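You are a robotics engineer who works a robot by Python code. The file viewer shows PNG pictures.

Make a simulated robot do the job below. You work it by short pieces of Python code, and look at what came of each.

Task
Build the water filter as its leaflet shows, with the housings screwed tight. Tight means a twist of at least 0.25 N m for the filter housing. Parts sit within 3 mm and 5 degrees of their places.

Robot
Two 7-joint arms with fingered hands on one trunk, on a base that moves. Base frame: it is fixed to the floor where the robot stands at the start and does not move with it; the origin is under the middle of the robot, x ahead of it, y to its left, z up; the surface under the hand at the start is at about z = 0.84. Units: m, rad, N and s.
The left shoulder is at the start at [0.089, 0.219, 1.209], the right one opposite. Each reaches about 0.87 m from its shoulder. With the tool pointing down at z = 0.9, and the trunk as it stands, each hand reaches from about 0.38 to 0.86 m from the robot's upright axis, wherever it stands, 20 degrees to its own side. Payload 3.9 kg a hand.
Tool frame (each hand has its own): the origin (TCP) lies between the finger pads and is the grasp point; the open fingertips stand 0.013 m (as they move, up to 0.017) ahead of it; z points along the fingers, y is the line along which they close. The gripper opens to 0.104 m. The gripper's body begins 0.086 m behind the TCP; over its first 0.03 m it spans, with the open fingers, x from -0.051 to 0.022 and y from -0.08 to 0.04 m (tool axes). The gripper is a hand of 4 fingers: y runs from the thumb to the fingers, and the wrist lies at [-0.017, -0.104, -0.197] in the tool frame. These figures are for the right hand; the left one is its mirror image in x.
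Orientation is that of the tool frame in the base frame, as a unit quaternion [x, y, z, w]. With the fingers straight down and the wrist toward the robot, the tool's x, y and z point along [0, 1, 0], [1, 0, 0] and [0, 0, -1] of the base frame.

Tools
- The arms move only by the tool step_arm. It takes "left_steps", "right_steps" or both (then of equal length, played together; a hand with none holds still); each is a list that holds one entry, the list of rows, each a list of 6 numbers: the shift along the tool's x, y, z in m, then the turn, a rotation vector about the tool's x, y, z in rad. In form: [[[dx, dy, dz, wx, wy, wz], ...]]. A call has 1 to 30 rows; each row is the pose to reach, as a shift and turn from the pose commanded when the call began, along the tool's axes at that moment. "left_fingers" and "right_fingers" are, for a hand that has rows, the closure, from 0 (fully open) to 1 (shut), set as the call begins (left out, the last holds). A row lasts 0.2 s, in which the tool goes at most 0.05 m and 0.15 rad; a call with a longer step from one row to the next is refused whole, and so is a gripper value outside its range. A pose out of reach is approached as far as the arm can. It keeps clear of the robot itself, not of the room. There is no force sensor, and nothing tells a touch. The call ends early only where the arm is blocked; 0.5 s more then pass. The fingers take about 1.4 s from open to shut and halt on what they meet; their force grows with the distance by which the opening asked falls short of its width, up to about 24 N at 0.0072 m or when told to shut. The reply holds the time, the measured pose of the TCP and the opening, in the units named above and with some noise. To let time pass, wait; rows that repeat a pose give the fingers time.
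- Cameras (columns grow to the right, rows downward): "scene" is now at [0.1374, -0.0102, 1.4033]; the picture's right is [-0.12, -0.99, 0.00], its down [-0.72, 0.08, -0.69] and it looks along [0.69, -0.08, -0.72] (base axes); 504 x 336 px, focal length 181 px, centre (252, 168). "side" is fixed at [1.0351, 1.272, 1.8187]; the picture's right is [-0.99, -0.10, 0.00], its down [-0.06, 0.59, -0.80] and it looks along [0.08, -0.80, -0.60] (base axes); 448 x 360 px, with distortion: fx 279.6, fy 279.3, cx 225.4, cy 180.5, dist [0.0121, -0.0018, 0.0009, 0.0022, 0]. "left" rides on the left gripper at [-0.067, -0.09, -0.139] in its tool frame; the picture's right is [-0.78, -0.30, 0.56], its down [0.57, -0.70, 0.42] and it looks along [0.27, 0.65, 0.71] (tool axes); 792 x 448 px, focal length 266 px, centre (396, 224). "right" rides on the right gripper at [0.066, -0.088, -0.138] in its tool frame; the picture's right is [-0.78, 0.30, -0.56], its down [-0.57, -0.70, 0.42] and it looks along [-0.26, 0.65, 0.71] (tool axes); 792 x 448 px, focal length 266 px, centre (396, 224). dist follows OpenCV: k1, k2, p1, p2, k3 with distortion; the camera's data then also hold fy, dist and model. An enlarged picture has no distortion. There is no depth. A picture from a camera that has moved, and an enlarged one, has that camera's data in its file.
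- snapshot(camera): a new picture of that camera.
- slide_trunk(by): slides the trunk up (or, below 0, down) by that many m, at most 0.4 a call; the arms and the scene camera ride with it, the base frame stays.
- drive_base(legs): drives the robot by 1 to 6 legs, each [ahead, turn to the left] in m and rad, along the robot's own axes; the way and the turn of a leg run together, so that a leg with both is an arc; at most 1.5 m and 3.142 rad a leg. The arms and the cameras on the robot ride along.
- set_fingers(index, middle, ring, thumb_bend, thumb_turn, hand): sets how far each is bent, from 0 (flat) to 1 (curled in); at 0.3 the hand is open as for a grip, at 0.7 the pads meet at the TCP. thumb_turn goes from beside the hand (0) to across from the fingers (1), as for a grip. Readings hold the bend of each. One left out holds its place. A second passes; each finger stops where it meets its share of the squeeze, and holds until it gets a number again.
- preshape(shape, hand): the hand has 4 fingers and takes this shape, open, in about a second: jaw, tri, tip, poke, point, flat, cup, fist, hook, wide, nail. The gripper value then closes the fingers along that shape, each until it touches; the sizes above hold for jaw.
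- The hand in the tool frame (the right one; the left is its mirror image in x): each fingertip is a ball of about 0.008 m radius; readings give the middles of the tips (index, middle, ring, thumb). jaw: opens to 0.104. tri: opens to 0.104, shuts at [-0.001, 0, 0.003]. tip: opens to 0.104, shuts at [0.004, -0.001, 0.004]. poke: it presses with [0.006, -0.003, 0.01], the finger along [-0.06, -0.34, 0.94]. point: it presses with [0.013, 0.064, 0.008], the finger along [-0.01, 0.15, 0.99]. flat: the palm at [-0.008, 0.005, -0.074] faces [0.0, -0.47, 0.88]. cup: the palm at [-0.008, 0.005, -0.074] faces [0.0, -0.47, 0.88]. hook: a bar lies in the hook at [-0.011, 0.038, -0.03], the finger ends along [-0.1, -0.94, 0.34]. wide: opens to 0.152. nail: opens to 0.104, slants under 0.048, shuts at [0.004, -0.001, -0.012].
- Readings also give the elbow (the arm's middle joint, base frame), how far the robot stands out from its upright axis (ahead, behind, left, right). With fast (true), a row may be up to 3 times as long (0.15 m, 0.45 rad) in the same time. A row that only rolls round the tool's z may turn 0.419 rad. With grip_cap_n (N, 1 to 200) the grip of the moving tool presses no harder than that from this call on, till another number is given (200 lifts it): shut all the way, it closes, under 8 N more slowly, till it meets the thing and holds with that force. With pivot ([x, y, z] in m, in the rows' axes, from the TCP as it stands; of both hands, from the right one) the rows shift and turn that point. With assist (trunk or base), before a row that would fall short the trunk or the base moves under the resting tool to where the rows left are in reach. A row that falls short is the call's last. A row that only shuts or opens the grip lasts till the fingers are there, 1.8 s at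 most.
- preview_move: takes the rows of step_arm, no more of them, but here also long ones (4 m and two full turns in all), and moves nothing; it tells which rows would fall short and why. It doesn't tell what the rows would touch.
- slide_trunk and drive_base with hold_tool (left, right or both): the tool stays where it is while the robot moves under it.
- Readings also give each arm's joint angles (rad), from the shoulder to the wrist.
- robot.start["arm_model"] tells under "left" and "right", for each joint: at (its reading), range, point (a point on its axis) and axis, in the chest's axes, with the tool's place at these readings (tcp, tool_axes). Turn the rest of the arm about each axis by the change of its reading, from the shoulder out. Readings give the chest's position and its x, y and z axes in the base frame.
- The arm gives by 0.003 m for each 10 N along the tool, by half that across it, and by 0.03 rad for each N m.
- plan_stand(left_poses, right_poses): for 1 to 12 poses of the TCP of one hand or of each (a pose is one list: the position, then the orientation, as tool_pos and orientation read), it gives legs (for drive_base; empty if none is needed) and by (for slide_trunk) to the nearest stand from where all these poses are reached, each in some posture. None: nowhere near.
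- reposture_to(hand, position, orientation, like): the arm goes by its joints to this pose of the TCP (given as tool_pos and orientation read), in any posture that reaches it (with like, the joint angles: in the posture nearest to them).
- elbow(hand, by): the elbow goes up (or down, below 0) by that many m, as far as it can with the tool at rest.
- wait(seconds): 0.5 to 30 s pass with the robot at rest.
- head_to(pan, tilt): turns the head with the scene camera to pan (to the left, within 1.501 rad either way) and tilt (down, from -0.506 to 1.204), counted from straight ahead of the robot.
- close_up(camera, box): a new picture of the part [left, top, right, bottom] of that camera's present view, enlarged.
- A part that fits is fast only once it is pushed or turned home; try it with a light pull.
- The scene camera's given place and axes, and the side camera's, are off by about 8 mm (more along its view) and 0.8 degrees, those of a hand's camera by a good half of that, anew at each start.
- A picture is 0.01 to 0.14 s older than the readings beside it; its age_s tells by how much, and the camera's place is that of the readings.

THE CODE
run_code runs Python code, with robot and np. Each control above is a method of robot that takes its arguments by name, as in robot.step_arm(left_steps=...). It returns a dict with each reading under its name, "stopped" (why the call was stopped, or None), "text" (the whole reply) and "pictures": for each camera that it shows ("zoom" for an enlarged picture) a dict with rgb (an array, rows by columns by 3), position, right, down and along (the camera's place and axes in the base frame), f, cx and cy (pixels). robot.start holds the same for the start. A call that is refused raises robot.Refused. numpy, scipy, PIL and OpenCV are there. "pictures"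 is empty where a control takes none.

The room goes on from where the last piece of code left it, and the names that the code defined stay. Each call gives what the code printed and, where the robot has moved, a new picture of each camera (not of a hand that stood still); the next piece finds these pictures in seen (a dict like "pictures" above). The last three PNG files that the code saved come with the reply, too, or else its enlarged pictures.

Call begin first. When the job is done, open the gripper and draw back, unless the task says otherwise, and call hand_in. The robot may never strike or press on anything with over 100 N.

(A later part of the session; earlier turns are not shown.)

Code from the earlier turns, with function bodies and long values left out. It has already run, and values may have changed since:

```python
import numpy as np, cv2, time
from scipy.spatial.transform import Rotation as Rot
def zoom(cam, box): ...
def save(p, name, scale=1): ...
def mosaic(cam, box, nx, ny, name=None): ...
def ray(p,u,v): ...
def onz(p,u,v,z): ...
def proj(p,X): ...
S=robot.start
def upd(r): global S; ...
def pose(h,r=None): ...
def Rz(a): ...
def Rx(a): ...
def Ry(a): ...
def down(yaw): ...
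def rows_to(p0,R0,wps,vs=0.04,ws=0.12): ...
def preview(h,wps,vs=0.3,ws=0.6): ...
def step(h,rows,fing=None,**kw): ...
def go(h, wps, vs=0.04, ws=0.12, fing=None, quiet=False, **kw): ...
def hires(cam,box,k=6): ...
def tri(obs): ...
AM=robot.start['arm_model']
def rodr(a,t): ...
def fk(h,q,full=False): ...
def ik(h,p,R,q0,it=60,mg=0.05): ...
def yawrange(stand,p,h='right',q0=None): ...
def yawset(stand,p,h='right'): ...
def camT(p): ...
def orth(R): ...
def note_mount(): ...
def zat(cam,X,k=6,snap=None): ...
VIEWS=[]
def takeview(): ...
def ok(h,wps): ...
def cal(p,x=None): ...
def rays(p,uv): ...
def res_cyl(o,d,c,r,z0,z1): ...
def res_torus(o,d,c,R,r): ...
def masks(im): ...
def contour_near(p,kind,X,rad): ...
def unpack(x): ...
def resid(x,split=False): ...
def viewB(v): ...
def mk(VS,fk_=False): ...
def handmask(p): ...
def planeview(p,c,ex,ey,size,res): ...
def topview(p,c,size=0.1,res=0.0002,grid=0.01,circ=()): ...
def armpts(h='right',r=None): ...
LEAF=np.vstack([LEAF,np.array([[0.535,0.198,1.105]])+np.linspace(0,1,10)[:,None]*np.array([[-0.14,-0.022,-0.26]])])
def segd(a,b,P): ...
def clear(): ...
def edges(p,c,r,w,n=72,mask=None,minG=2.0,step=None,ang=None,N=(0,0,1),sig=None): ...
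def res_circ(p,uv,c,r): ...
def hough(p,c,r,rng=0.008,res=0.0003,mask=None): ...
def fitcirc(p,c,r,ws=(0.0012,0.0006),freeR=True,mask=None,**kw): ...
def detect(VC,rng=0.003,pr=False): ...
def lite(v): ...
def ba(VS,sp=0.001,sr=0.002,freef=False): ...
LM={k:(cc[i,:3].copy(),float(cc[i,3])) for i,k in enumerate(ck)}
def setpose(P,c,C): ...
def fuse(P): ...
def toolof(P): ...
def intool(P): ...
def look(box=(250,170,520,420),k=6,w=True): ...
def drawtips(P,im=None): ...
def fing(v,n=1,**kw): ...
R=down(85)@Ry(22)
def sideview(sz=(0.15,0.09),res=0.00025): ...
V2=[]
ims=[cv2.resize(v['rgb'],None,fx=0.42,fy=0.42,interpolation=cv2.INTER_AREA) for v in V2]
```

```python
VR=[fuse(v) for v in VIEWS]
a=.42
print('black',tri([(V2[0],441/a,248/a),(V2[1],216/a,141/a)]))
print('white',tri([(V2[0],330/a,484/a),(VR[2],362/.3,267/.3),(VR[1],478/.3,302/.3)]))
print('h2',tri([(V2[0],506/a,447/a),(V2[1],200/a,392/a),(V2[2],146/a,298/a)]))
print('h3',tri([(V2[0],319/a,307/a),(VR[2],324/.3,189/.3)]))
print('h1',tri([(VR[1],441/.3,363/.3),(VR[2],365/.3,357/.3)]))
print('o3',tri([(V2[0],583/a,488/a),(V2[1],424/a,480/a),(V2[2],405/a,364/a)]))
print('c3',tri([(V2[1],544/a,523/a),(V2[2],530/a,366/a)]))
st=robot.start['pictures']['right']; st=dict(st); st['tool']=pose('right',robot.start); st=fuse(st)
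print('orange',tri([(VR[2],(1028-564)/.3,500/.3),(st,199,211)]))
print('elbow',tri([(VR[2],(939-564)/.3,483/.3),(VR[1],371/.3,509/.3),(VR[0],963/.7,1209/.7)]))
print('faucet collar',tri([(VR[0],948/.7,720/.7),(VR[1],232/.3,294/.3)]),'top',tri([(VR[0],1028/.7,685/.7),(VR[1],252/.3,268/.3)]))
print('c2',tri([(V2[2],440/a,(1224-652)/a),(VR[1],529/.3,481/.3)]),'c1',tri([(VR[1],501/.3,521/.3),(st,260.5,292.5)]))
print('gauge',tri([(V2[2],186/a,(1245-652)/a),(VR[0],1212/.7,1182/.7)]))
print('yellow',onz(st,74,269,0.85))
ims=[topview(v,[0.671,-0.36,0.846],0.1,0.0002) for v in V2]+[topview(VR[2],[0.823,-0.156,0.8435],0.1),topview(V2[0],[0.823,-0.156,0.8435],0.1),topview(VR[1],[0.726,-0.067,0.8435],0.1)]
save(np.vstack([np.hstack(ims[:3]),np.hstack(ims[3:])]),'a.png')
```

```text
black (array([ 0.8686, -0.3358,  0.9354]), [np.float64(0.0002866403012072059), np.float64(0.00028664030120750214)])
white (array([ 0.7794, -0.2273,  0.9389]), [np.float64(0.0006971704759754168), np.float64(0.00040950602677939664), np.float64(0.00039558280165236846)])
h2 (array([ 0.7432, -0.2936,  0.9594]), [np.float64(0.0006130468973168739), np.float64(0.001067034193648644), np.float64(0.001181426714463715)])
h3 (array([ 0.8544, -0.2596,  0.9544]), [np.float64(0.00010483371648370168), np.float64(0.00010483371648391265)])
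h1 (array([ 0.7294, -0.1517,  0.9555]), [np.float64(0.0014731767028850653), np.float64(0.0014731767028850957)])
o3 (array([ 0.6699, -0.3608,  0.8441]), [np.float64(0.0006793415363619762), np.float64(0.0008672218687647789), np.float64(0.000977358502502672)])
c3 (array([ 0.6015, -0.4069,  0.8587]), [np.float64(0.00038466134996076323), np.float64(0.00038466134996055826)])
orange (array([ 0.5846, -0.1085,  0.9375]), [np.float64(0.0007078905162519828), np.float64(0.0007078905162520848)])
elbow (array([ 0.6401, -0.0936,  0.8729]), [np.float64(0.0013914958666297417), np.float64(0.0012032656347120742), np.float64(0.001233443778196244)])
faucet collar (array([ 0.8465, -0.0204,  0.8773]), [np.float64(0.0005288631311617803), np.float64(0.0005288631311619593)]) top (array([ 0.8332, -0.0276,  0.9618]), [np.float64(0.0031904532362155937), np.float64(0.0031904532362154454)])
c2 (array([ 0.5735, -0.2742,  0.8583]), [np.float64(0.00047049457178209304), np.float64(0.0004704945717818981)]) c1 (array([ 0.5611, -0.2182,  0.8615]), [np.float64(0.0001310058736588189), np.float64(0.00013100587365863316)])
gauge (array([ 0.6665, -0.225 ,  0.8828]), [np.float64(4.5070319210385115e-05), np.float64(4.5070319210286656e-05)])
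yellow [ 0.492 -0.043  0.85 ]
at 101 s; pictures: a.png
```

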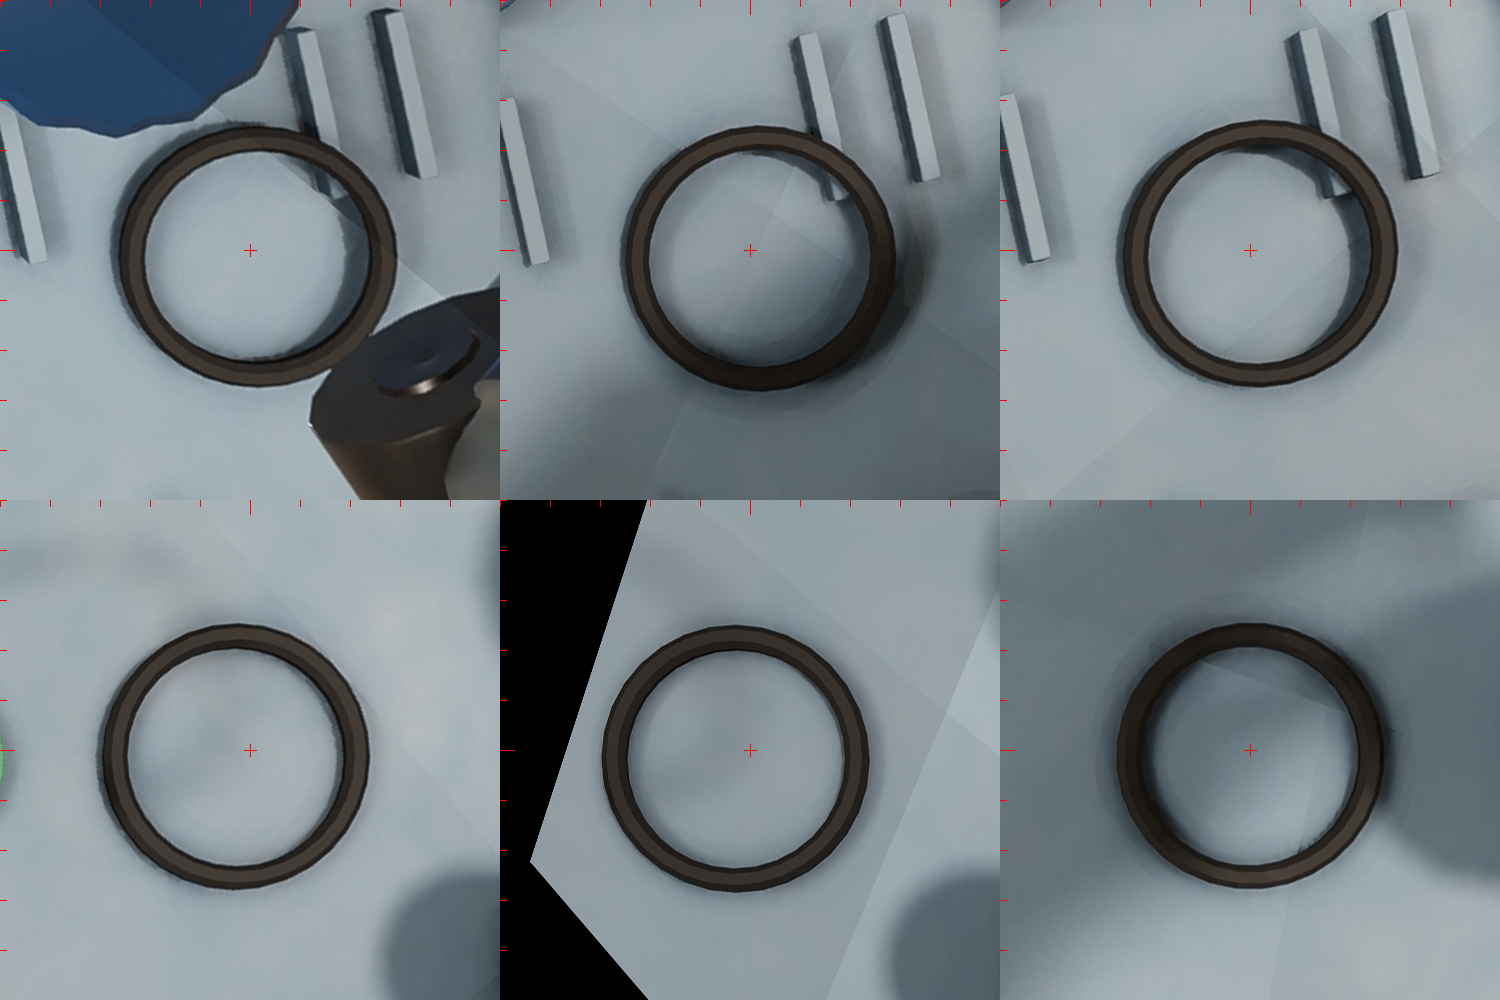

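```python
ZT=0.842
PARTS={'h1':[0.7294,-0.1517,0.030,0.957],'h2':[0.7432,-0.2936,0.030,0.958],'h3':[0.8544,-0.2596,0.030,0.957],
 'white':[0.7794,-0.2273,0.019,0.938],'black':[0.8686,-0.3358,0.019,0.938],'orange':[0.5846,-0.1085,0.019,0.938],
 'elbow':[0.640,-0.088,0.018,0.876],'faucet':[0.8465,-0.0204,0.011,0.965],'spout':[0.818,-0.026,0.02,0.965],'gauge':[0.6665,-0.225,0.019,0.90],
 'c1':[0.561,-0.218,0.015,0.862],'c2':[0.5735,-0.274,0.015,0.862],'c3':[0.6015,-0.407,0.015,0.862],'red':[0.841,0.037,0.008,0.85]}
for k in ('in','gp','out'): PARTS[k]=[*LM[k][0][:2],LM[k][1],0.8865]
def chain(pts,n=5):
    pts=np.array(pts,float); return np.vstack([a+(b-a)*t for a,b in zip(pts[:-1],pts[1:]) for t in np.linspace(0,1,n)])
def handspheres(shape,gap):
    g=gap/2+0.008; L=[]
    if shape=='nail':
        L.append(chain([[0.010,g-0.001,-0.012,.009],[0.011,g+0.021,-0.018,.010],[0.012,max(g+0.03,0.055),-0.042,.011],[0.012,0.030,-0.085,.014]]))
        L.append(chain([[0,-g,-0.013,.009],[0,-g-0.021,-0.018,.011],[0,-g*0.6-0.036,-0.05,.015],[0,-0.04,-0.09,.024]]))
    else:
        L.append(chain([[0.010,g,0.004,.009],[0.011,g+0.011,-0.012,.010],[0.012,max(g*0.6+0.032,0.04),-0.040,.011],[0.012,0.030,-0.085,.014]]))
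        L.append(chain([[0,-g,0.003,.009],[0,-g-0.006,-0.016,.011],[0,-g*0.5-0.028,-0.05,.015],[0,-0.04,-0.09,.024]]))
    for x,ext in ((-0.011,shape in('tri','jaw')),(-0.034,shape=='jaw')):
        if ext: L.append(chain([[x,g,0.004,.009],[x,g+0.011,-0.012,.010],[x,max(g*0.6+0.032,0.04),-0.040,.011],[x,0.030,-0.085,.014]]))
        else: L.append(chain([[x,-0.004,-0.047,.009],[x,0.012,-0.034,.010],[x,0.040,-0.034,.011],[x,0.030,-0.085,.014]]))
    for x in (0.003,-0.015,-0.033): L.append(chain([[x,0.022,-0.095,.018],[x,-0.062,-0.11,.02]]))
    L.append(chain([[-0.015,-0.045,-0.13,.042],[-0.017,-0.104,-0.197,.06]]))
    L.append(chain([[0.02,-0.07,-0.15,.02],[0.069,-0.097,-0.143,.032]]))
    return np.vstack(L)
def clearance(p,R,shape,gap,skip=()):
    Hs=handspheres(shape,gap); X=np.array(p)+Hs[:,:3]@R.T; best=(9,None)
    for k,(x,y,r,zt) in PARTS.items():
        if k in skip: continue
        dh=np.maximum(np.hypot(X[:,0]-x,X[:,1]-y)-r,0); dz=np.maximum(X[:,2]-zt,0)
        d=(np.hypot(dh,dz)-Hs[:,3]).min()
        if d<best[0]: best=(d,k)
    return best
def scan(c,z,shape,gap,skip=(),yaws=range(-120,46,15),off=(0.005,-0.001,0)):
    out=[]
    for a in yaws:
        R=down(a); p=np.array([c[0],c[1],z])-R@np.array(off); d,k=clearance(p,R,shape,gap,skip); out.append('%d:%d%s'%(a,d*1000,k))
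    print(' '.join(out))
RINGS={'o1':(0.7248,-0.067),'o2':(0.8215,-0.1532),'o3':(0.6697,-0.3628)}
for k,c in RINGS.items(): print(k,end=' '); scan(c,ZT-0.003,'nail',0.056)
for k in ('g1','g2','g3'): print(k,end=' '); scan(LM[k][0],ZT-0.003,'nail',0.04)
for k in ('s1','s2','s3'): print(k,end=' '); scan(LM[k][0],0.875,'nail',0.054,yaws=range(-75,46,15))
```

```text
o1 -120:-14spout -105:-11h1 -90:-11h1 -75:-11h1 -60:-6h1 -45:-11h1 -30:-8h1 -15:-5h1 0:-1h1 15:-3h1 30:-13h1 45:-22h1
o2 -120:-10white -105:-2spout -90:1spout -75:-9faucet -60:-14spout -45:-20h1 -30:-23h1 -15:-22h1 0:-18h1 15:-11h1 30:-8white 45:-8white
o3 -120:-7h2 -105:-7h2 -90:-7h2 -75:2h2 -60:20c3 -45:26c3 -30:31c3 -15:28c3 0:14c3 15:2c3 30:-5h2 45:-5h2
g1 -120:37spout -105:31spout -90:22spout -75:12spout -60:-1spout -45:-11spout -30:-11spout -15:-2spout 0:-8spout 15:-11spout 30:-8spout 45:-4spout
g2 -120:-38spout -105:-38spout -90:-34spout -75:-22spout -60:-10spout -45:0spout -30:8h1 -15:-3h1 0:-11h1 15:-12h1 30:-9h1 45:-3h1
g3 -120:-6gauge -105:-6h1 -90:-5h1 -75:1c2 -60:5c2 -45:0c1 -30:-3c1 -15:-3gauge 0:-11gauge 15:-11gauge 30:-12gauge 45:-12gauge
s1 -75:15gp -60:21gp -45:12in -30:0in -15:-3in 0:2in 15:15in 30:11gp 45:4gp
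s2 -75:38gp -60:24gp -45:11gp -30:3gp -15:6gp 0:17gp 15:31gp 30:45gp 45:57gp
s3 -75:13out -60:17out -45:20out -30:26out -15:32out 0:20out 15:7out 30:-2out 45:-3out
at 101 s; pictures: none, as the robot has not moved
```

```python
PARTS['spout']=[0.812,-0.027,0.008,0.965]; PARTS['spout2']=[0.83,-0.024,0.008,0.965]
for k in ('c1','c2','c3'): PARTS[k][2]=0.008; PARTS[k+'f']=[*PARTS[k][:2],0.016,0.855]
ys=range(-105,31,10)
for k,c in RINGS.items(): print(k,end=' '); scan(c,ZT-0.003,'nail',0.054,skip=('h1',),yaws=ys)
for k in ('g1','g2','g3'): print(k,end=' '); scan(LM[k][0],ZT-0.003,'nail',0.038,skip=('h1',),yaws=ys)
print('h1',end=' '); scan(PARTS['h1'],0.95,'tri',0.075,skip=('h1',),yaws=ys,off=(0,0,0))
r=upd(robot.elbow(hand='right',by=0.25)); print(clear()); print(S['right_tool_pos'],S['chest position'])
```

```text
o1 -105:0spout -95:15elbow -85:19elbow -75:21elbow -65:23elbow -55:25elbow -45:29elbow -35:29elbow -25:19elbow -15:11elbow -5:4elbow 5:0elbow 15:1elbow 25:5elbow
o2 -105:2white -95:5spout -85:0white -75:-9faucet -65:-12faucet -55:-14spout -45:-12spout -35:1spout -25:10white -15:6white -5:2white 5:-3white 15:-8white 25:-8white
o3 -105:-7h2 -95:-7h2 -85:-7h2 -75:2h2 -65:16h2 -55:24c3f -45:28c3f -35:33c3f -25:37c3f -15:28c3f -5:18c3f 5:10c3f 15:3c3f 25:-2h2
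g1 -105:37spout -95:31spout -85:26spout -75:18spout -65:10spout -55:0spout -45:-7spout -35:-6spout -25:1spout -15:6spout -5:1spout 5:-5spout 15:-5spout 25:-1spout
g2 -105:-33spout -95:-30spout -85:-23spout -75:-18spout -65:-9spout -55:0spout -45:5spout -35:11spout -25:20spout -15:30spout -5:37spout 5:35faucet 15:29faucet 25:22faucet
g3 -105:0c2 -95:0c2 -85:3c2 -75:5c2 -65:8c2 -55:7c1f -45:1c1f -35:-1c1f -25:-1c1f -15:-3gauge -5:-9gauge 5:-11gauge 15:-11gauge 25:-11gauge
h1 -105:32white -95:25white -85:19white -75:16white -65:15white -55:17white -45:15white -35:16white -25:20white -15:26white -5:33white 5:41white 15:45white 25:48white
elbow [ 0.232 -0.345  1.156] leaf 0.394 q [-1.127, 0.794, 1.414, 1.993, -2.354, 1.951, -1.721]
[0.5801, -0.3616, 1.0472] [0.0561, 0.0568, 1.1987]
at 102 s; pictures: scene, side
```

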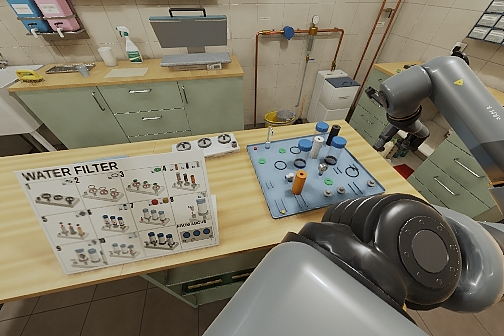

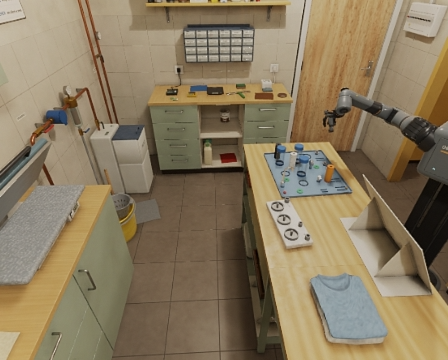

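```python
RG=np.array(AM['right']['range'])
def margin(q): return np.minimum(q-RG[:,0],RG[:,1]-q)
def ikbest(p,R,q0,cz=None,hd=None,it=70):
    C=np.array(S['chest axes']).T if hd is None else Rz(hd); c=np.array(S['chest position'],float)
    if cz is not None: c[2]=cz
    p=C.T@(np.array(p)-c); R=C.T@R; q=np.array(q0,float)
    for k in range(it+15):
        t,Rt,pts,axs=fk('right',q,True)
        e=np.r_[p-t,0.3*cv2.Rodrigues(R@Rt.T)[0].ravel()]
        J=np.vstack([np.cross(axs,t-pts).T,0.3*axs.T]); Ji=J.T@np.linalg.inv(J@J.T+2e-5*np.eye(6))
        g=np.exp(-np.maximum(q-RG[:,0],-0.3)*4)-np.exp(-np.maximum(RG[:,1]-q,-0.3)*4)
        n=np.linalg.svd(J)[2][-1]; gn=n@g
        dq=Ji@e+(n*np.clip(gn*0.6,-0.08,0.08) if k<it else 0)
        m=np.abs(dq).max(); q=q+dq*min(1,0.25/m) if m>0 else q
    if np.linalg.norm(e)>1e-3: return None
    return q,margin(q).min(),int(margin(q).argmin())+1,C@pts[3]+c
QHI=[0.5,2.35,-0.85,1.85,-1.5,1.1,-1.7]
TT={'h1':((0.729,-0.152,0.95),-25),'h1up':((0.729,-0.152,1.09),-25),'o1':((0.725,-0.067,0.84),-40),'o2':((0.82,-0.153,0.84),-25),'o3':((0.67,-0.363,0.84),-45),'o3up':((0.67,-0.363,1.02),-45),'g1':((0.754,0.011,0.84),-80),'g3':((0.626,-0.248,0.84),-62),'g3up':((0.626,-0.248,1.0),-62),'or':((0.585,-0.108,0.93),-60),'yel':((0.492,-0.043,0.85),-60),'s1':((0.832,0.366,0.875),15),'park':((0.68,0.2,0.95),0),'blk':((0.869,-0.336,0.93),-55)}
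for cz,hd in ((1.2,45.7),(1.28,45.7),(1.25,25)):
    s=''
    for k,(p,a) in TT.items():
        b=ikbest(p,down(a),QHI,cz,hd); s+=' %s:%s'%(k,'-' if b is None else '%.2f(j%d,q4=%.1f)'%(b[1],b[2],b[0][3]))
    print(cz,hd,s)
```

```text
1.2 45.7  h1:0.22(j2,q4=1.9) h1up:0.04(j2,q4=1.9) o1:0.70(j4,q4=1.8) o2:0.70(j2,q4=1.4) o3:0.39(j2,q4=1.7) o3up:-0.11(j2,q4=1.8) g1:0.53(j6,q4=1.3) g3:0.35(j2,q4=2.0) g3up:-0.12(j2,q4=2.1) or:0.18(j4,q4=2.3) yel:0.08(j4,q4=2.4) s1:0.65(j4,q4=0.7) park:0.59(j4,q4=1.9) blk:0.69(j2,q4=0.9)
1.28 45.7  h1:0.41(j2,q4=1.9) h1up:0.11(j2,q4=1.9) o1:0.58(j5,q4=1.7) o2:0.80(j5,q4=1.3) o3:0.50(j5,q4=1.5) o3up:0.09(j2,q4=1.8) g1:0.64(j6,q4=1.2) g3:0.62(j2,q4=1.8) g3up:0.10(j2,q4=2.1) or:0.30(j4,q4=2.2) yel:0.26(j4,q4=2.3) s1:0.36(j4,q4=0.4) park:0.59(j5,q4=1.8) blk:0.72(j4,q4=0.8)
1.25 25  h1:0.70(j5,q4=1.8) h1up:0.74(j4,q4=1.8) o1:0.65(j5,q4=1.5) o2:0.74(j5,q4=1.1) o3:0.68(j5,q4=1.5) o3up:0.36(j2,q4=1.8) g1:0.55(j6,q4=0.8) g3:0.60(j5,q4=1.8) g3up:0.49(j2,q4=2.0) or:0.42(j4,q4=2.1) yel:0.41(j4,q4=2.1) s1:- park:0.77(j5,q4=1.5) blk:0.61(j4,q4=0.6)
at 102 s; pictures: none, as the robot has not moved
```

```python
upd(robot.slide_trunk(by=0.07))
go('right',((0.66,-0.33,1.15),down(-60))); print(clear())
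def quat(R): return [float(x) for x in Rot.from_matrix(R).as_quat()]
p,R=(0.72,-0.2,1.15),down(-45)
b=ikbest(p,R,QHI); print(b)
try:
    r=upd(robot.reposture_to(hand='right',position=list(p),orientation=quat(R),like=[float(x) for x in b[0]])); print(clear(),S['right_tool_pos'],S['chest position'])
except robot.Refused as e: print(e)
```

```text
right at [ 0.6602 -0.3314  1.1531] err mm [ 0.2 -1.4  3.1] deg [0.02 0.36 0.27] gap 0.0525 t 104.7
elbow [ 0.286 -0.343  1.23 ] leaf 0.420 q [-1.03, 0.953, 1.426, 1.848, -2.302, 1.778, -2.082]
(array([ 1.2152,  2.5339, -1.4588,  1.8821, -1.7583,  1.2434, -1.8221]), np.float64(0.03172186565487545), 2, array([ 0.3325, -0.2872,  1.4091]))
elbow [ 0.333 -0.285  1.412] leaf 0.387 q [1.166, 2.532, -1.426, 1.873, -1.731, 1.229, -1.827] [0.721, -0.2002, 1.1493] [0.0575, 0.0566, 1.2656]
at 109 s; pictures: scene, right, left, side
```

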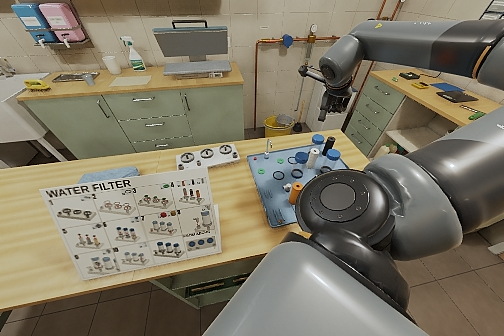

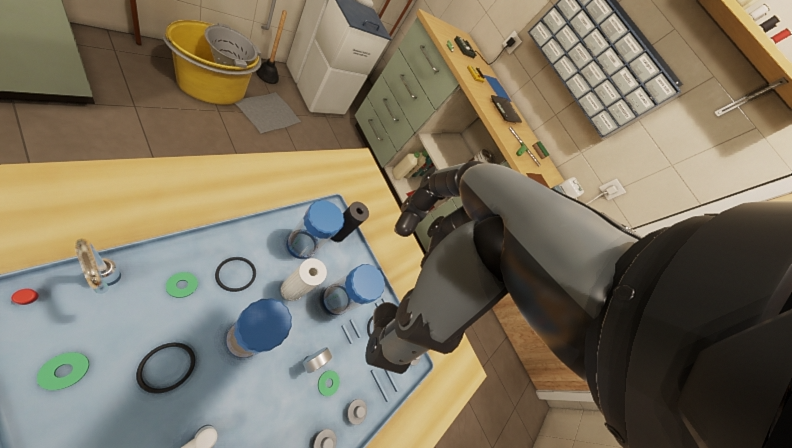

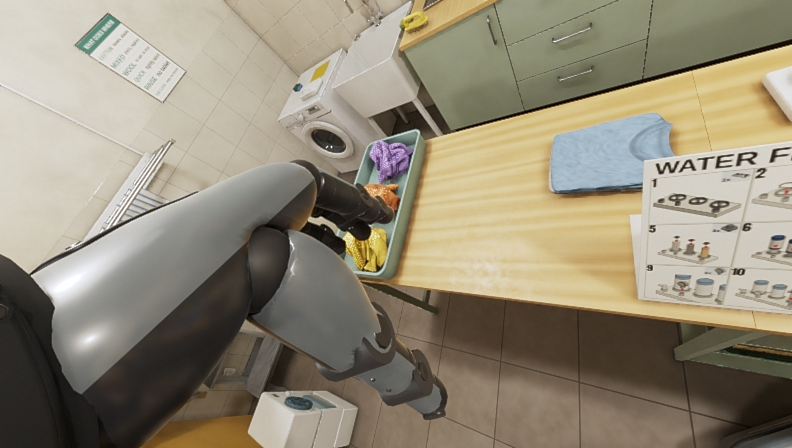

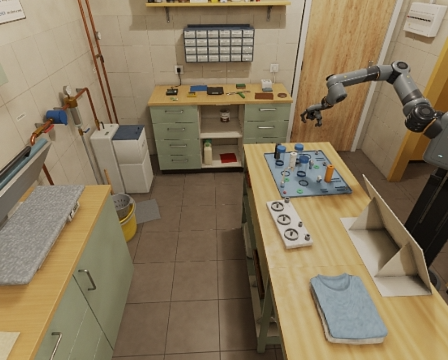

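```python
def rel(dp=(0,0,0),drot=(0,0,0),vs=0.01,ws=0.08,fing=None,hold=0,about=None,**kw):
    """relative move in world axes (m, degrees), from the commanded pose; about = world point to turn about"""
    t,R=pose('right'); dp=np.array(dp,float); w=np.radians(np.array(drot,float))
    n=max(1,int(np.ceil(max(np.linalg.norm(dp)/vs,np.linalg.norm(w)/ws)-1e-9))); rows=[]
    for i in range(1,n+1):
        s=i/n; d=dp*s
        if about is not None: a=t-np.array(about); d=d+cv2.Rodrigues(w*s)[0]@a-a
        rows.append([float(x) for x in list(R.T@d)+list(R.T@w*s)])
    assert n+hold<=30
    return step('right',rows+[rows[-1]]*hold,fing,**kw)
def gapv(g): return float(np.clip(1-g/0.104,0,1))
upd(robot.preshape(shape='tri',hand='right')); fing(gapv(0.08),1)
w=((0.7294,-0.1517,1.0),down(-10))
if ok('right',w): go('right',w); print(clear())
P=look((270,200,480,420))
im=topview(P,[0.7294,-0.1517,0.956],0.1,0.0002,circ=(0.028,))
save(np.hstack([cv2.resize(drawtips(P),(477,500),interpolation=cv2.INTER_AREA),im]),'a.png'); print(P['tips'],toolof(P)[0])
```

```text
right at [ 0.7277 -0.151   1.0003] err mm [-1.7  0.7  0.3] deg [0.34 0.13 0.18] gap 0.0803 t 113.3
elbow [ 0.374 -0.279  1.394] leaf 0.371 q [1.155, 2.381, -1.803, 1.902, -1.866, 0.562, -2.096]
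[[ 0.0107  0.048   0.0041]
 [-0.0113  0.0481  0.004 ]
 [-0.0298 -0.0078 -0.0547]
 [ 0.0003 -0.0484  0.0033]] [ 0.7277 -0.1503  1.0009]
at 114 s; pictures: scene, right, side, a.png
```

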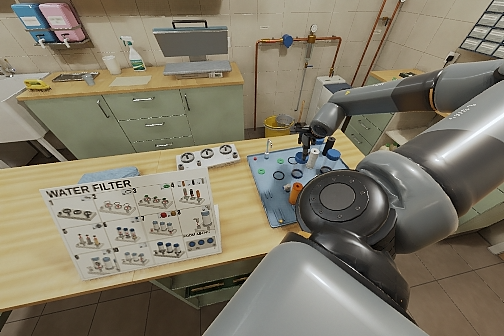

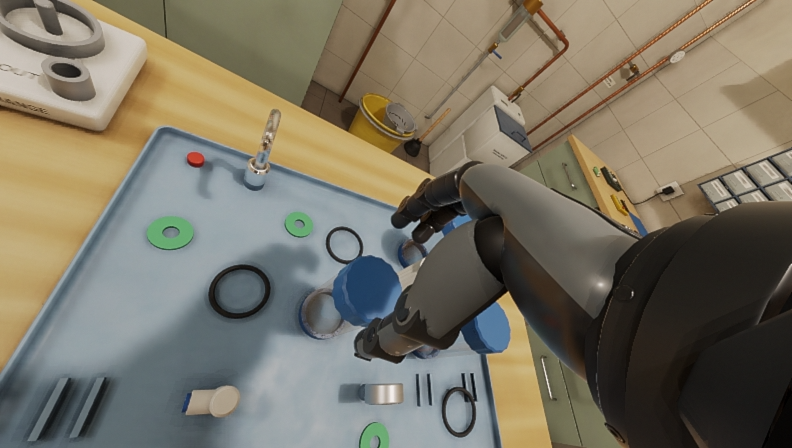

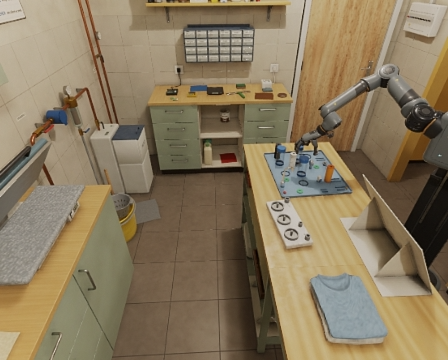

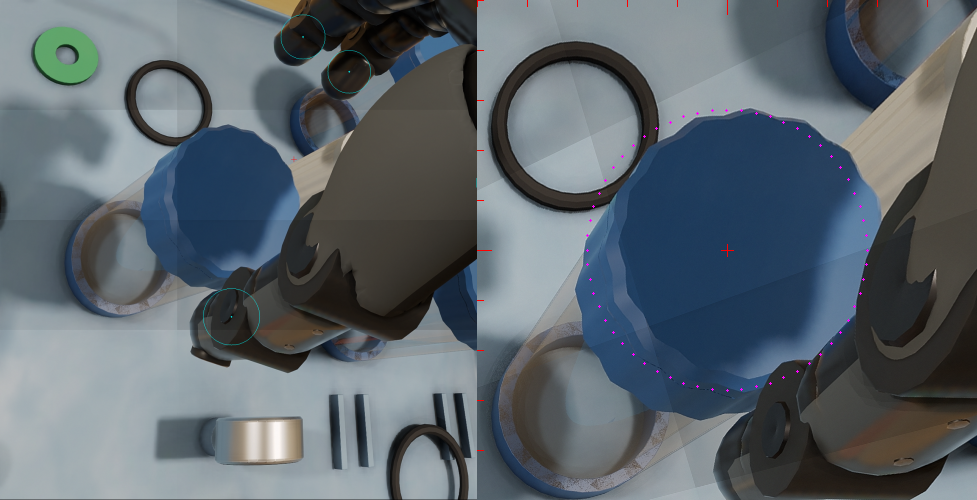

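```python
c=[0.730,-0.1545]
ims=[topview(v,[*c,0.959],0.08,0.0002,circ=(0.028,)) for v in (P,VR[1],VR[2],st)]
ims2=[topview(v,[*c,0.842],0.08,0.0002,circ=(0.026,)) for v in (P,VR[1],VR[2],st)]
save(np.vstack([np.hstack(ims),np.hstack(ims2)]),'a.png')
```

```text
at 114 s; pictures: a.png
```

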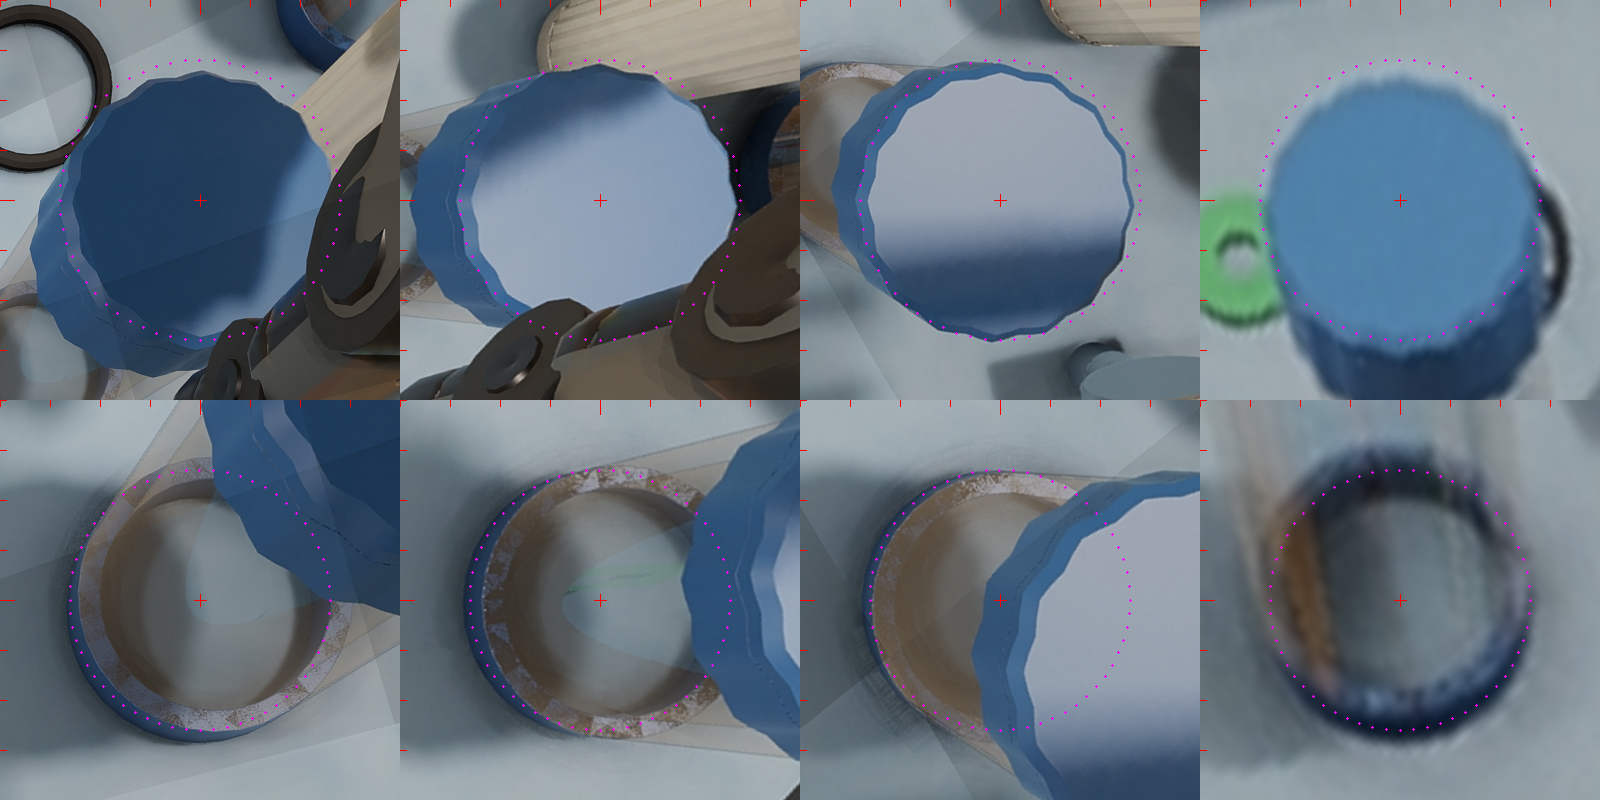

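```python
PARTS['h1']=[0.7288,-0.1543,0.029,0.959]
for k in('h2','h3'): PARTS[k][3]=0.959; PARTS[k][2]=0.029
t,R=toolof(P)
tgt=np.array([0.7288,-0.1543,0.952])-R@[0,0.0008,0]
rel([*(tgt-t)[:2],-0.025]); rel([0,0,(tgt-t)[2]+0.025],vs=0.008)
P1=look((270,200,480,420)); print(toolof(P1)[0],tgt)
fing(1.0,3,grip_cap_n=8)
P2=look((270,200,480,420)); print(S['right_finger_gap'],S['right_fingertips'])
save(np.hstack([cv2.resize(drawtips(p),None,fx=0.5,fy=0.5,interpolation=cv2.INTER_AREA) for p in (P1,P2)]),'a.png')
```

```text
[ 0.7291 -0.1552  0.952 ] [ 0.728  -0.1542  0.952 ]
0.0483 [[0.0099, 0.0308, 0.0042], [-0.0112, 0.0313, 0.0037], [-0.0296, -0.0056, -0.063], [0.0005, -0.0356, 0.0027]]
at 119 s; pictures: scene, right, side, a.png
```

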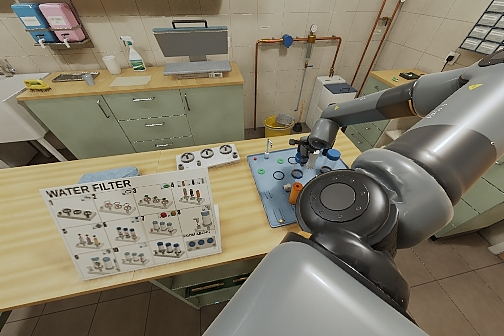

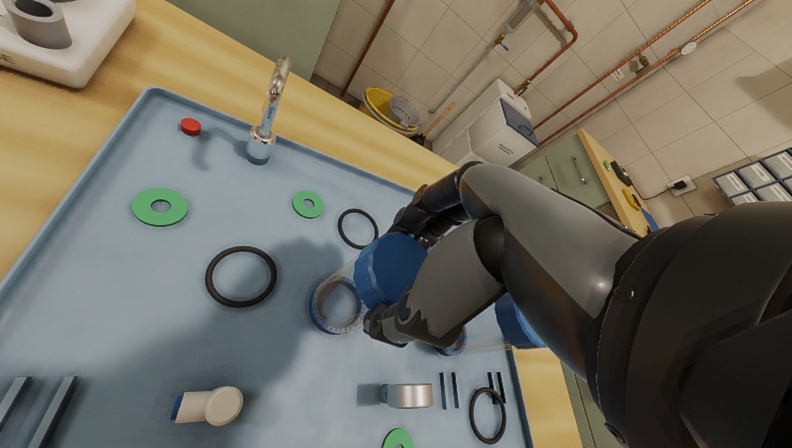

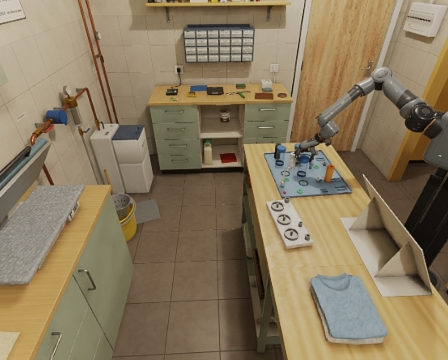

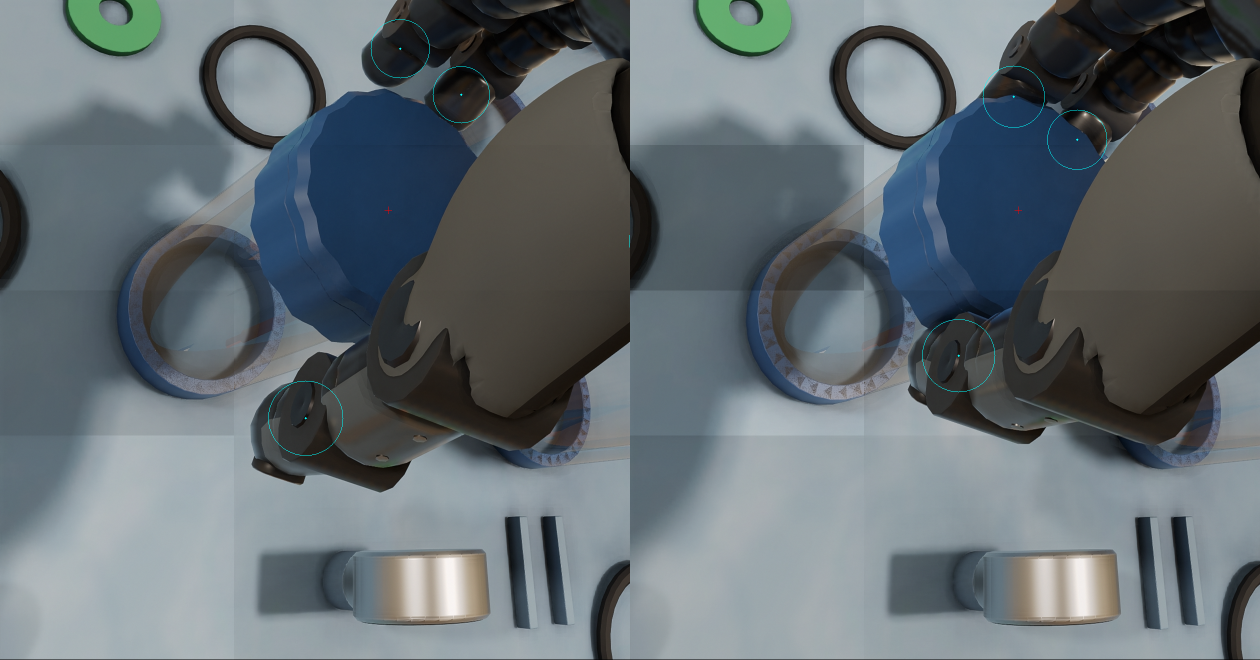

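```python
rel([0,0,0.02],vs=0.006); rel([0,0,0.125],vs=0.025)
P3=look((270,200,480,420)); print(S['right_finger_gap'],S['right_fingertips'],S['right_tool_pos'])
def toolview(P,c,size=0.08,res=0.0002,circ=()):
    """plane z=const in tool frame; image up = tool y, image left = tool x"""
    T=intool(P); im=np.ascontiguousarray(planeview(T,c,(-1,0,0),(0,-1,0),size,res)); ny,nx=im.shape[:2]
    for k in range(-10,11):
        u=int(round(nx/2+k*0.01/res)); cv2.line(im,(u,0),(u,6),(255,0,0)); cv2.line(im,(0,u),(6,u),(255,0,0))
    cv2.drawMarker(im,(nx//2,ny//2),(255,0,0),cv2.MARKER_CROSS,12,1)
    for r in circ:
        for a in np.arange(0,360,6): cv2.circle(im,(int(nx/2+r/res*np.cos(np.radians(a))),int(ny/2+r/res*np.sin(np.radians(a)))),1,(255,0,255),-1)
    return im
save(np.vstack([np.hstack([toolview(p,[0,0,-0.007],circ=(0.026,)) for p in (P1,P2,P3)]),np.hstack([toolview(p,[0,0,0.110],circ=(0.0263,)) for p in (P1,P2,P3)])]),'a.png')
```

```text
0.0485 [[0.0099, 0.0308, 0.0042], [-0.0112, 0.0313, 0.0037], [-0.0299, -0.0039, -0.0655], [0.001, -0.0352, 0.0034]] [0.7284, -0.155, 1.0963]
at 122 s; pictures: scene, right, side, a.png
```

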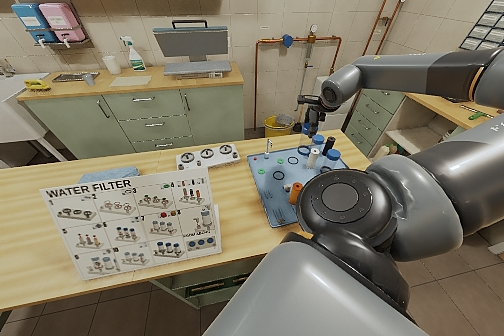

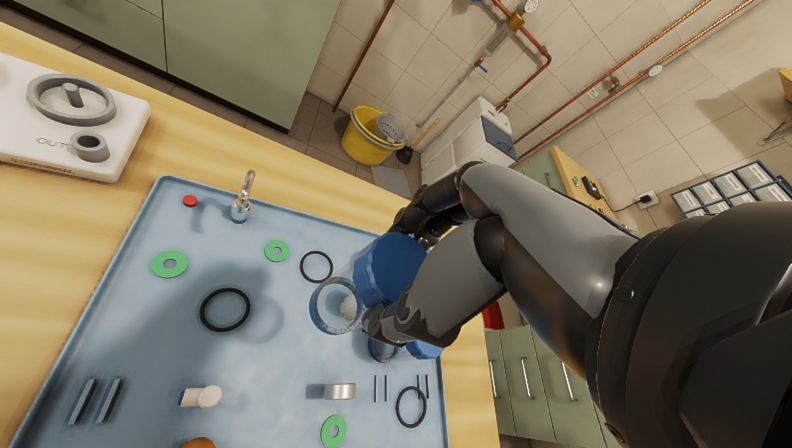

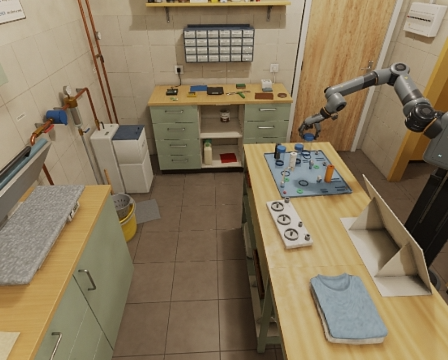

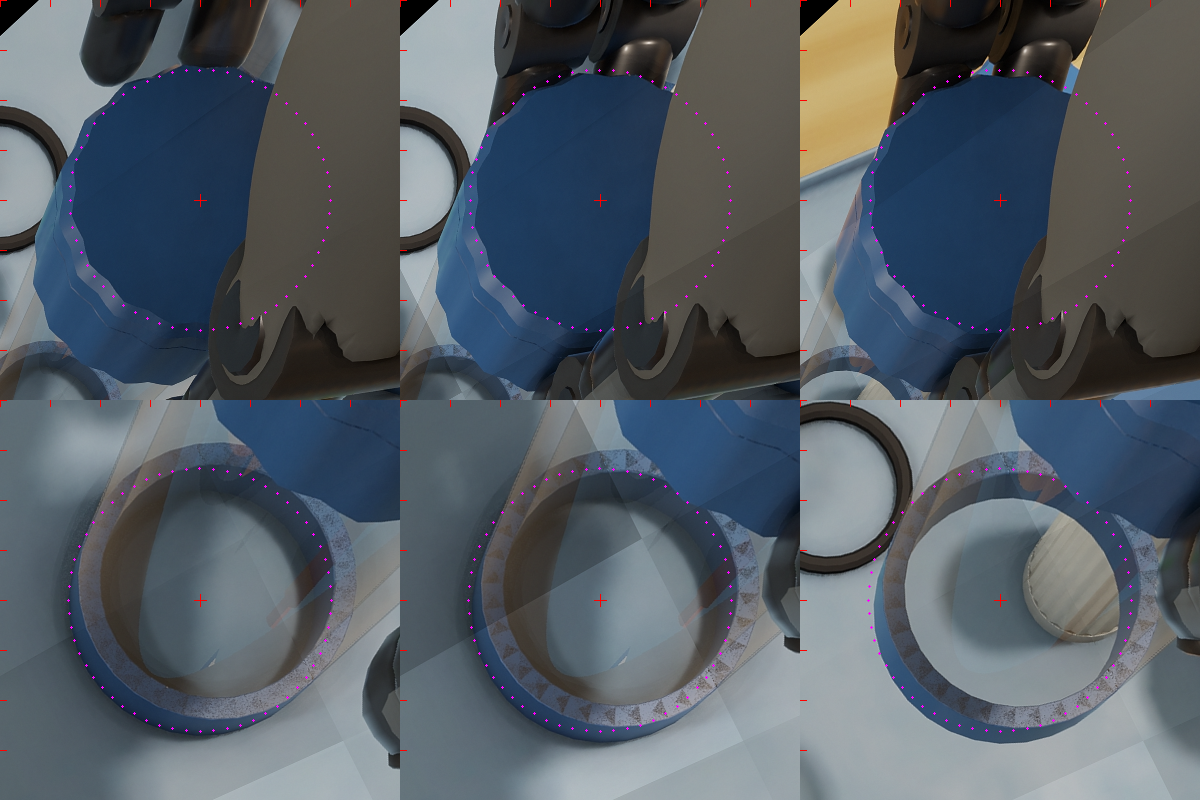

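```python
def leafclear(p,R,q0=None,shape='tri',gap=0.06,cz=None):
    Hs=handspheres(shape,gap); X=np.array(p)+Hs[:,:3]@R.T
    d1=(np.linalg.norm(X[:,None]-LEAF[None],axis=2).min(1)-Hs[:,3]).min()
    return d1
w=[((0.79,-0.47,1.096),down(-55))]
if ok('right',w+[((0.79,-0.47,0.95),down(-55))]):
    go('right',w,vs=0.03,ws=0.1); print(clear())
    go('right',((0.79,-0.47,0.985),down(-55)),vs=0.025)
    P=look((0,60,470,448),3); print(S['right_finger_gap'])
    save(topview(P,[0.79,-0.45,0.84],0.3,0.0005,grid=0.02),'a.png')
```

```text
right at [ 0.7903 -0.472   1.0984] err mm [ 0.3 -2.   2.4] deg [-0.22 -0.07 -0.09] gap 0.048 t 125.1
elbow [ 0.404 -0.277  1.37 ] leaf 0.389 q [1.326, 2.255, -2.086, 0.904, -1.29, 0.819, -2.445]
right at [ 0.7899 -0.4673  0.982 ] err mm [-0.1  2.7 -3. ] deg [ 0.36 -0.01 -0.09] gap 0.048 t 126.6
0.048
at 127 s; pictures: scene, right, side, a.png
```

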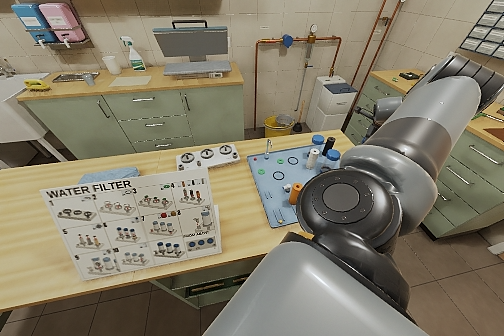

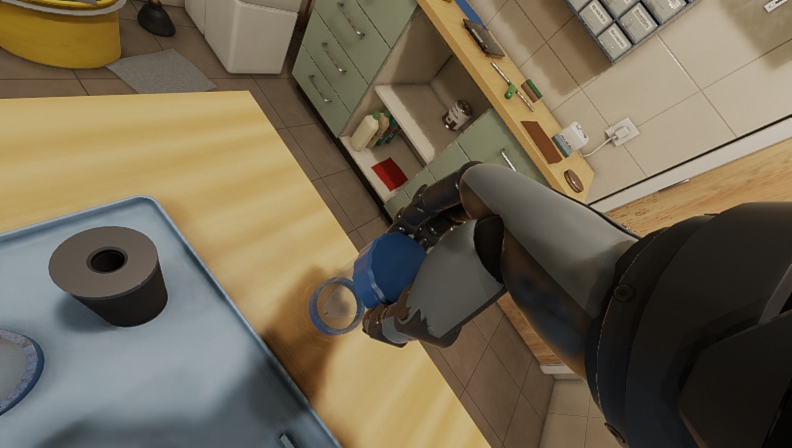

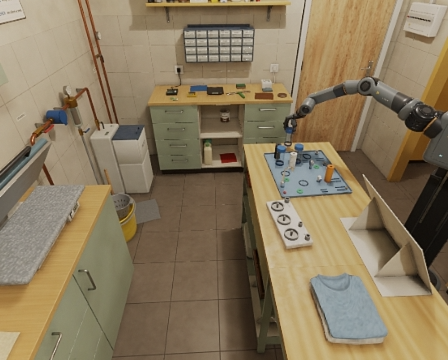

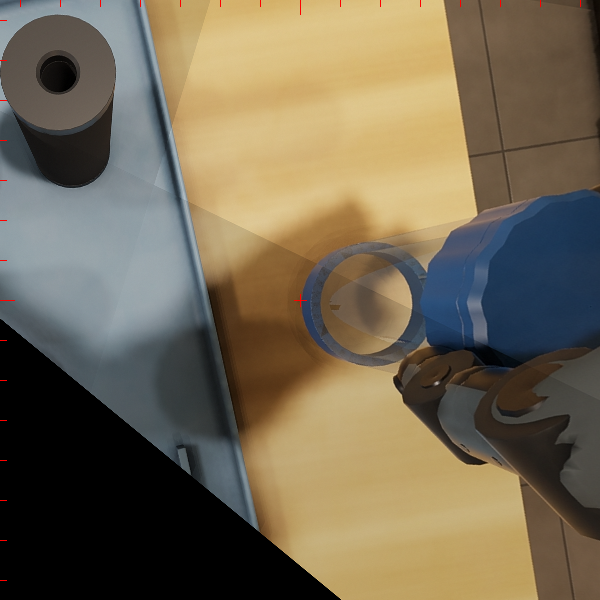

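```python
def hz():
    upd(robot.wait(seconds=0.5)); p=dict(robot.snapshot(camera='right')['pictures']['right']); p['tool']=pose('right'); p['cam']='right'
    return toolof(fuse(p))
t,R=hz(); rel([0,0,0.9535-t[2]],vs=0.008)
for i in range(4):
    t,R=hz(); print(t,S['right_tool_pos'],S['right_fingertips'][0],S['right_fingertips'][3]); rel([0,0,-0.0012])
t,R=hz(); print(t,S['right_tool_pos'],S['right_fingertips'][0],S['right_fingertips'][3])
P1=look((270,200,480,420))
fing(gapv(0.08),2)
P2=look((270,200,480,420)); print(toolof(P2)[0])
rel([0,0,0.06],vs=0.015)
save(np.vstack([np.hstack([toolview(p,[0,0,-0.007],circ=(0.026,)) for p in (P3,P1,P2)]),np.hstack([toolview(p,[0,0,0.110],circ=(0.0263,)) for p in (P3,P1,P2)])]),'a.png')
```

```text
[ 0.7909 -0.4678  0.9545] [0.7903, -0.4675, 0.9547] [0.0099, 0.0308, 0.0042] [-0.0002, -0.0354, 0.003]
[ 0.7918 -0.4679  0.9537] [0.791, -0.4678, 0.954] [0.0099, 0.0308, 0.0042] [-0.0002, -0.0354, 0.003]
[ 0.7899 -0.4674  0.9525] [0.7894, -0.4675, 0.952] [0.0099, 0.0308, 0.0042] [0.0011, -0.0354, 0.0035]
[ 0.7909 -0.467   0.9517] [0.7897, -0.4672, 0.9519] [0.0099, 0.0308, 0.0042] [0.0011, -0.0354, 0.0035]
[ 0.7902 -0.4677  0.9504] [0.7893, -0.4676, 0.9504] [0.0099, 0.0308, 0.0042] [0.0004, -0.0345, 0.0034]
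[ 0.7903 -0.4677  0.9503]
at 137 s; pictures: scene, right, side, a.png
```

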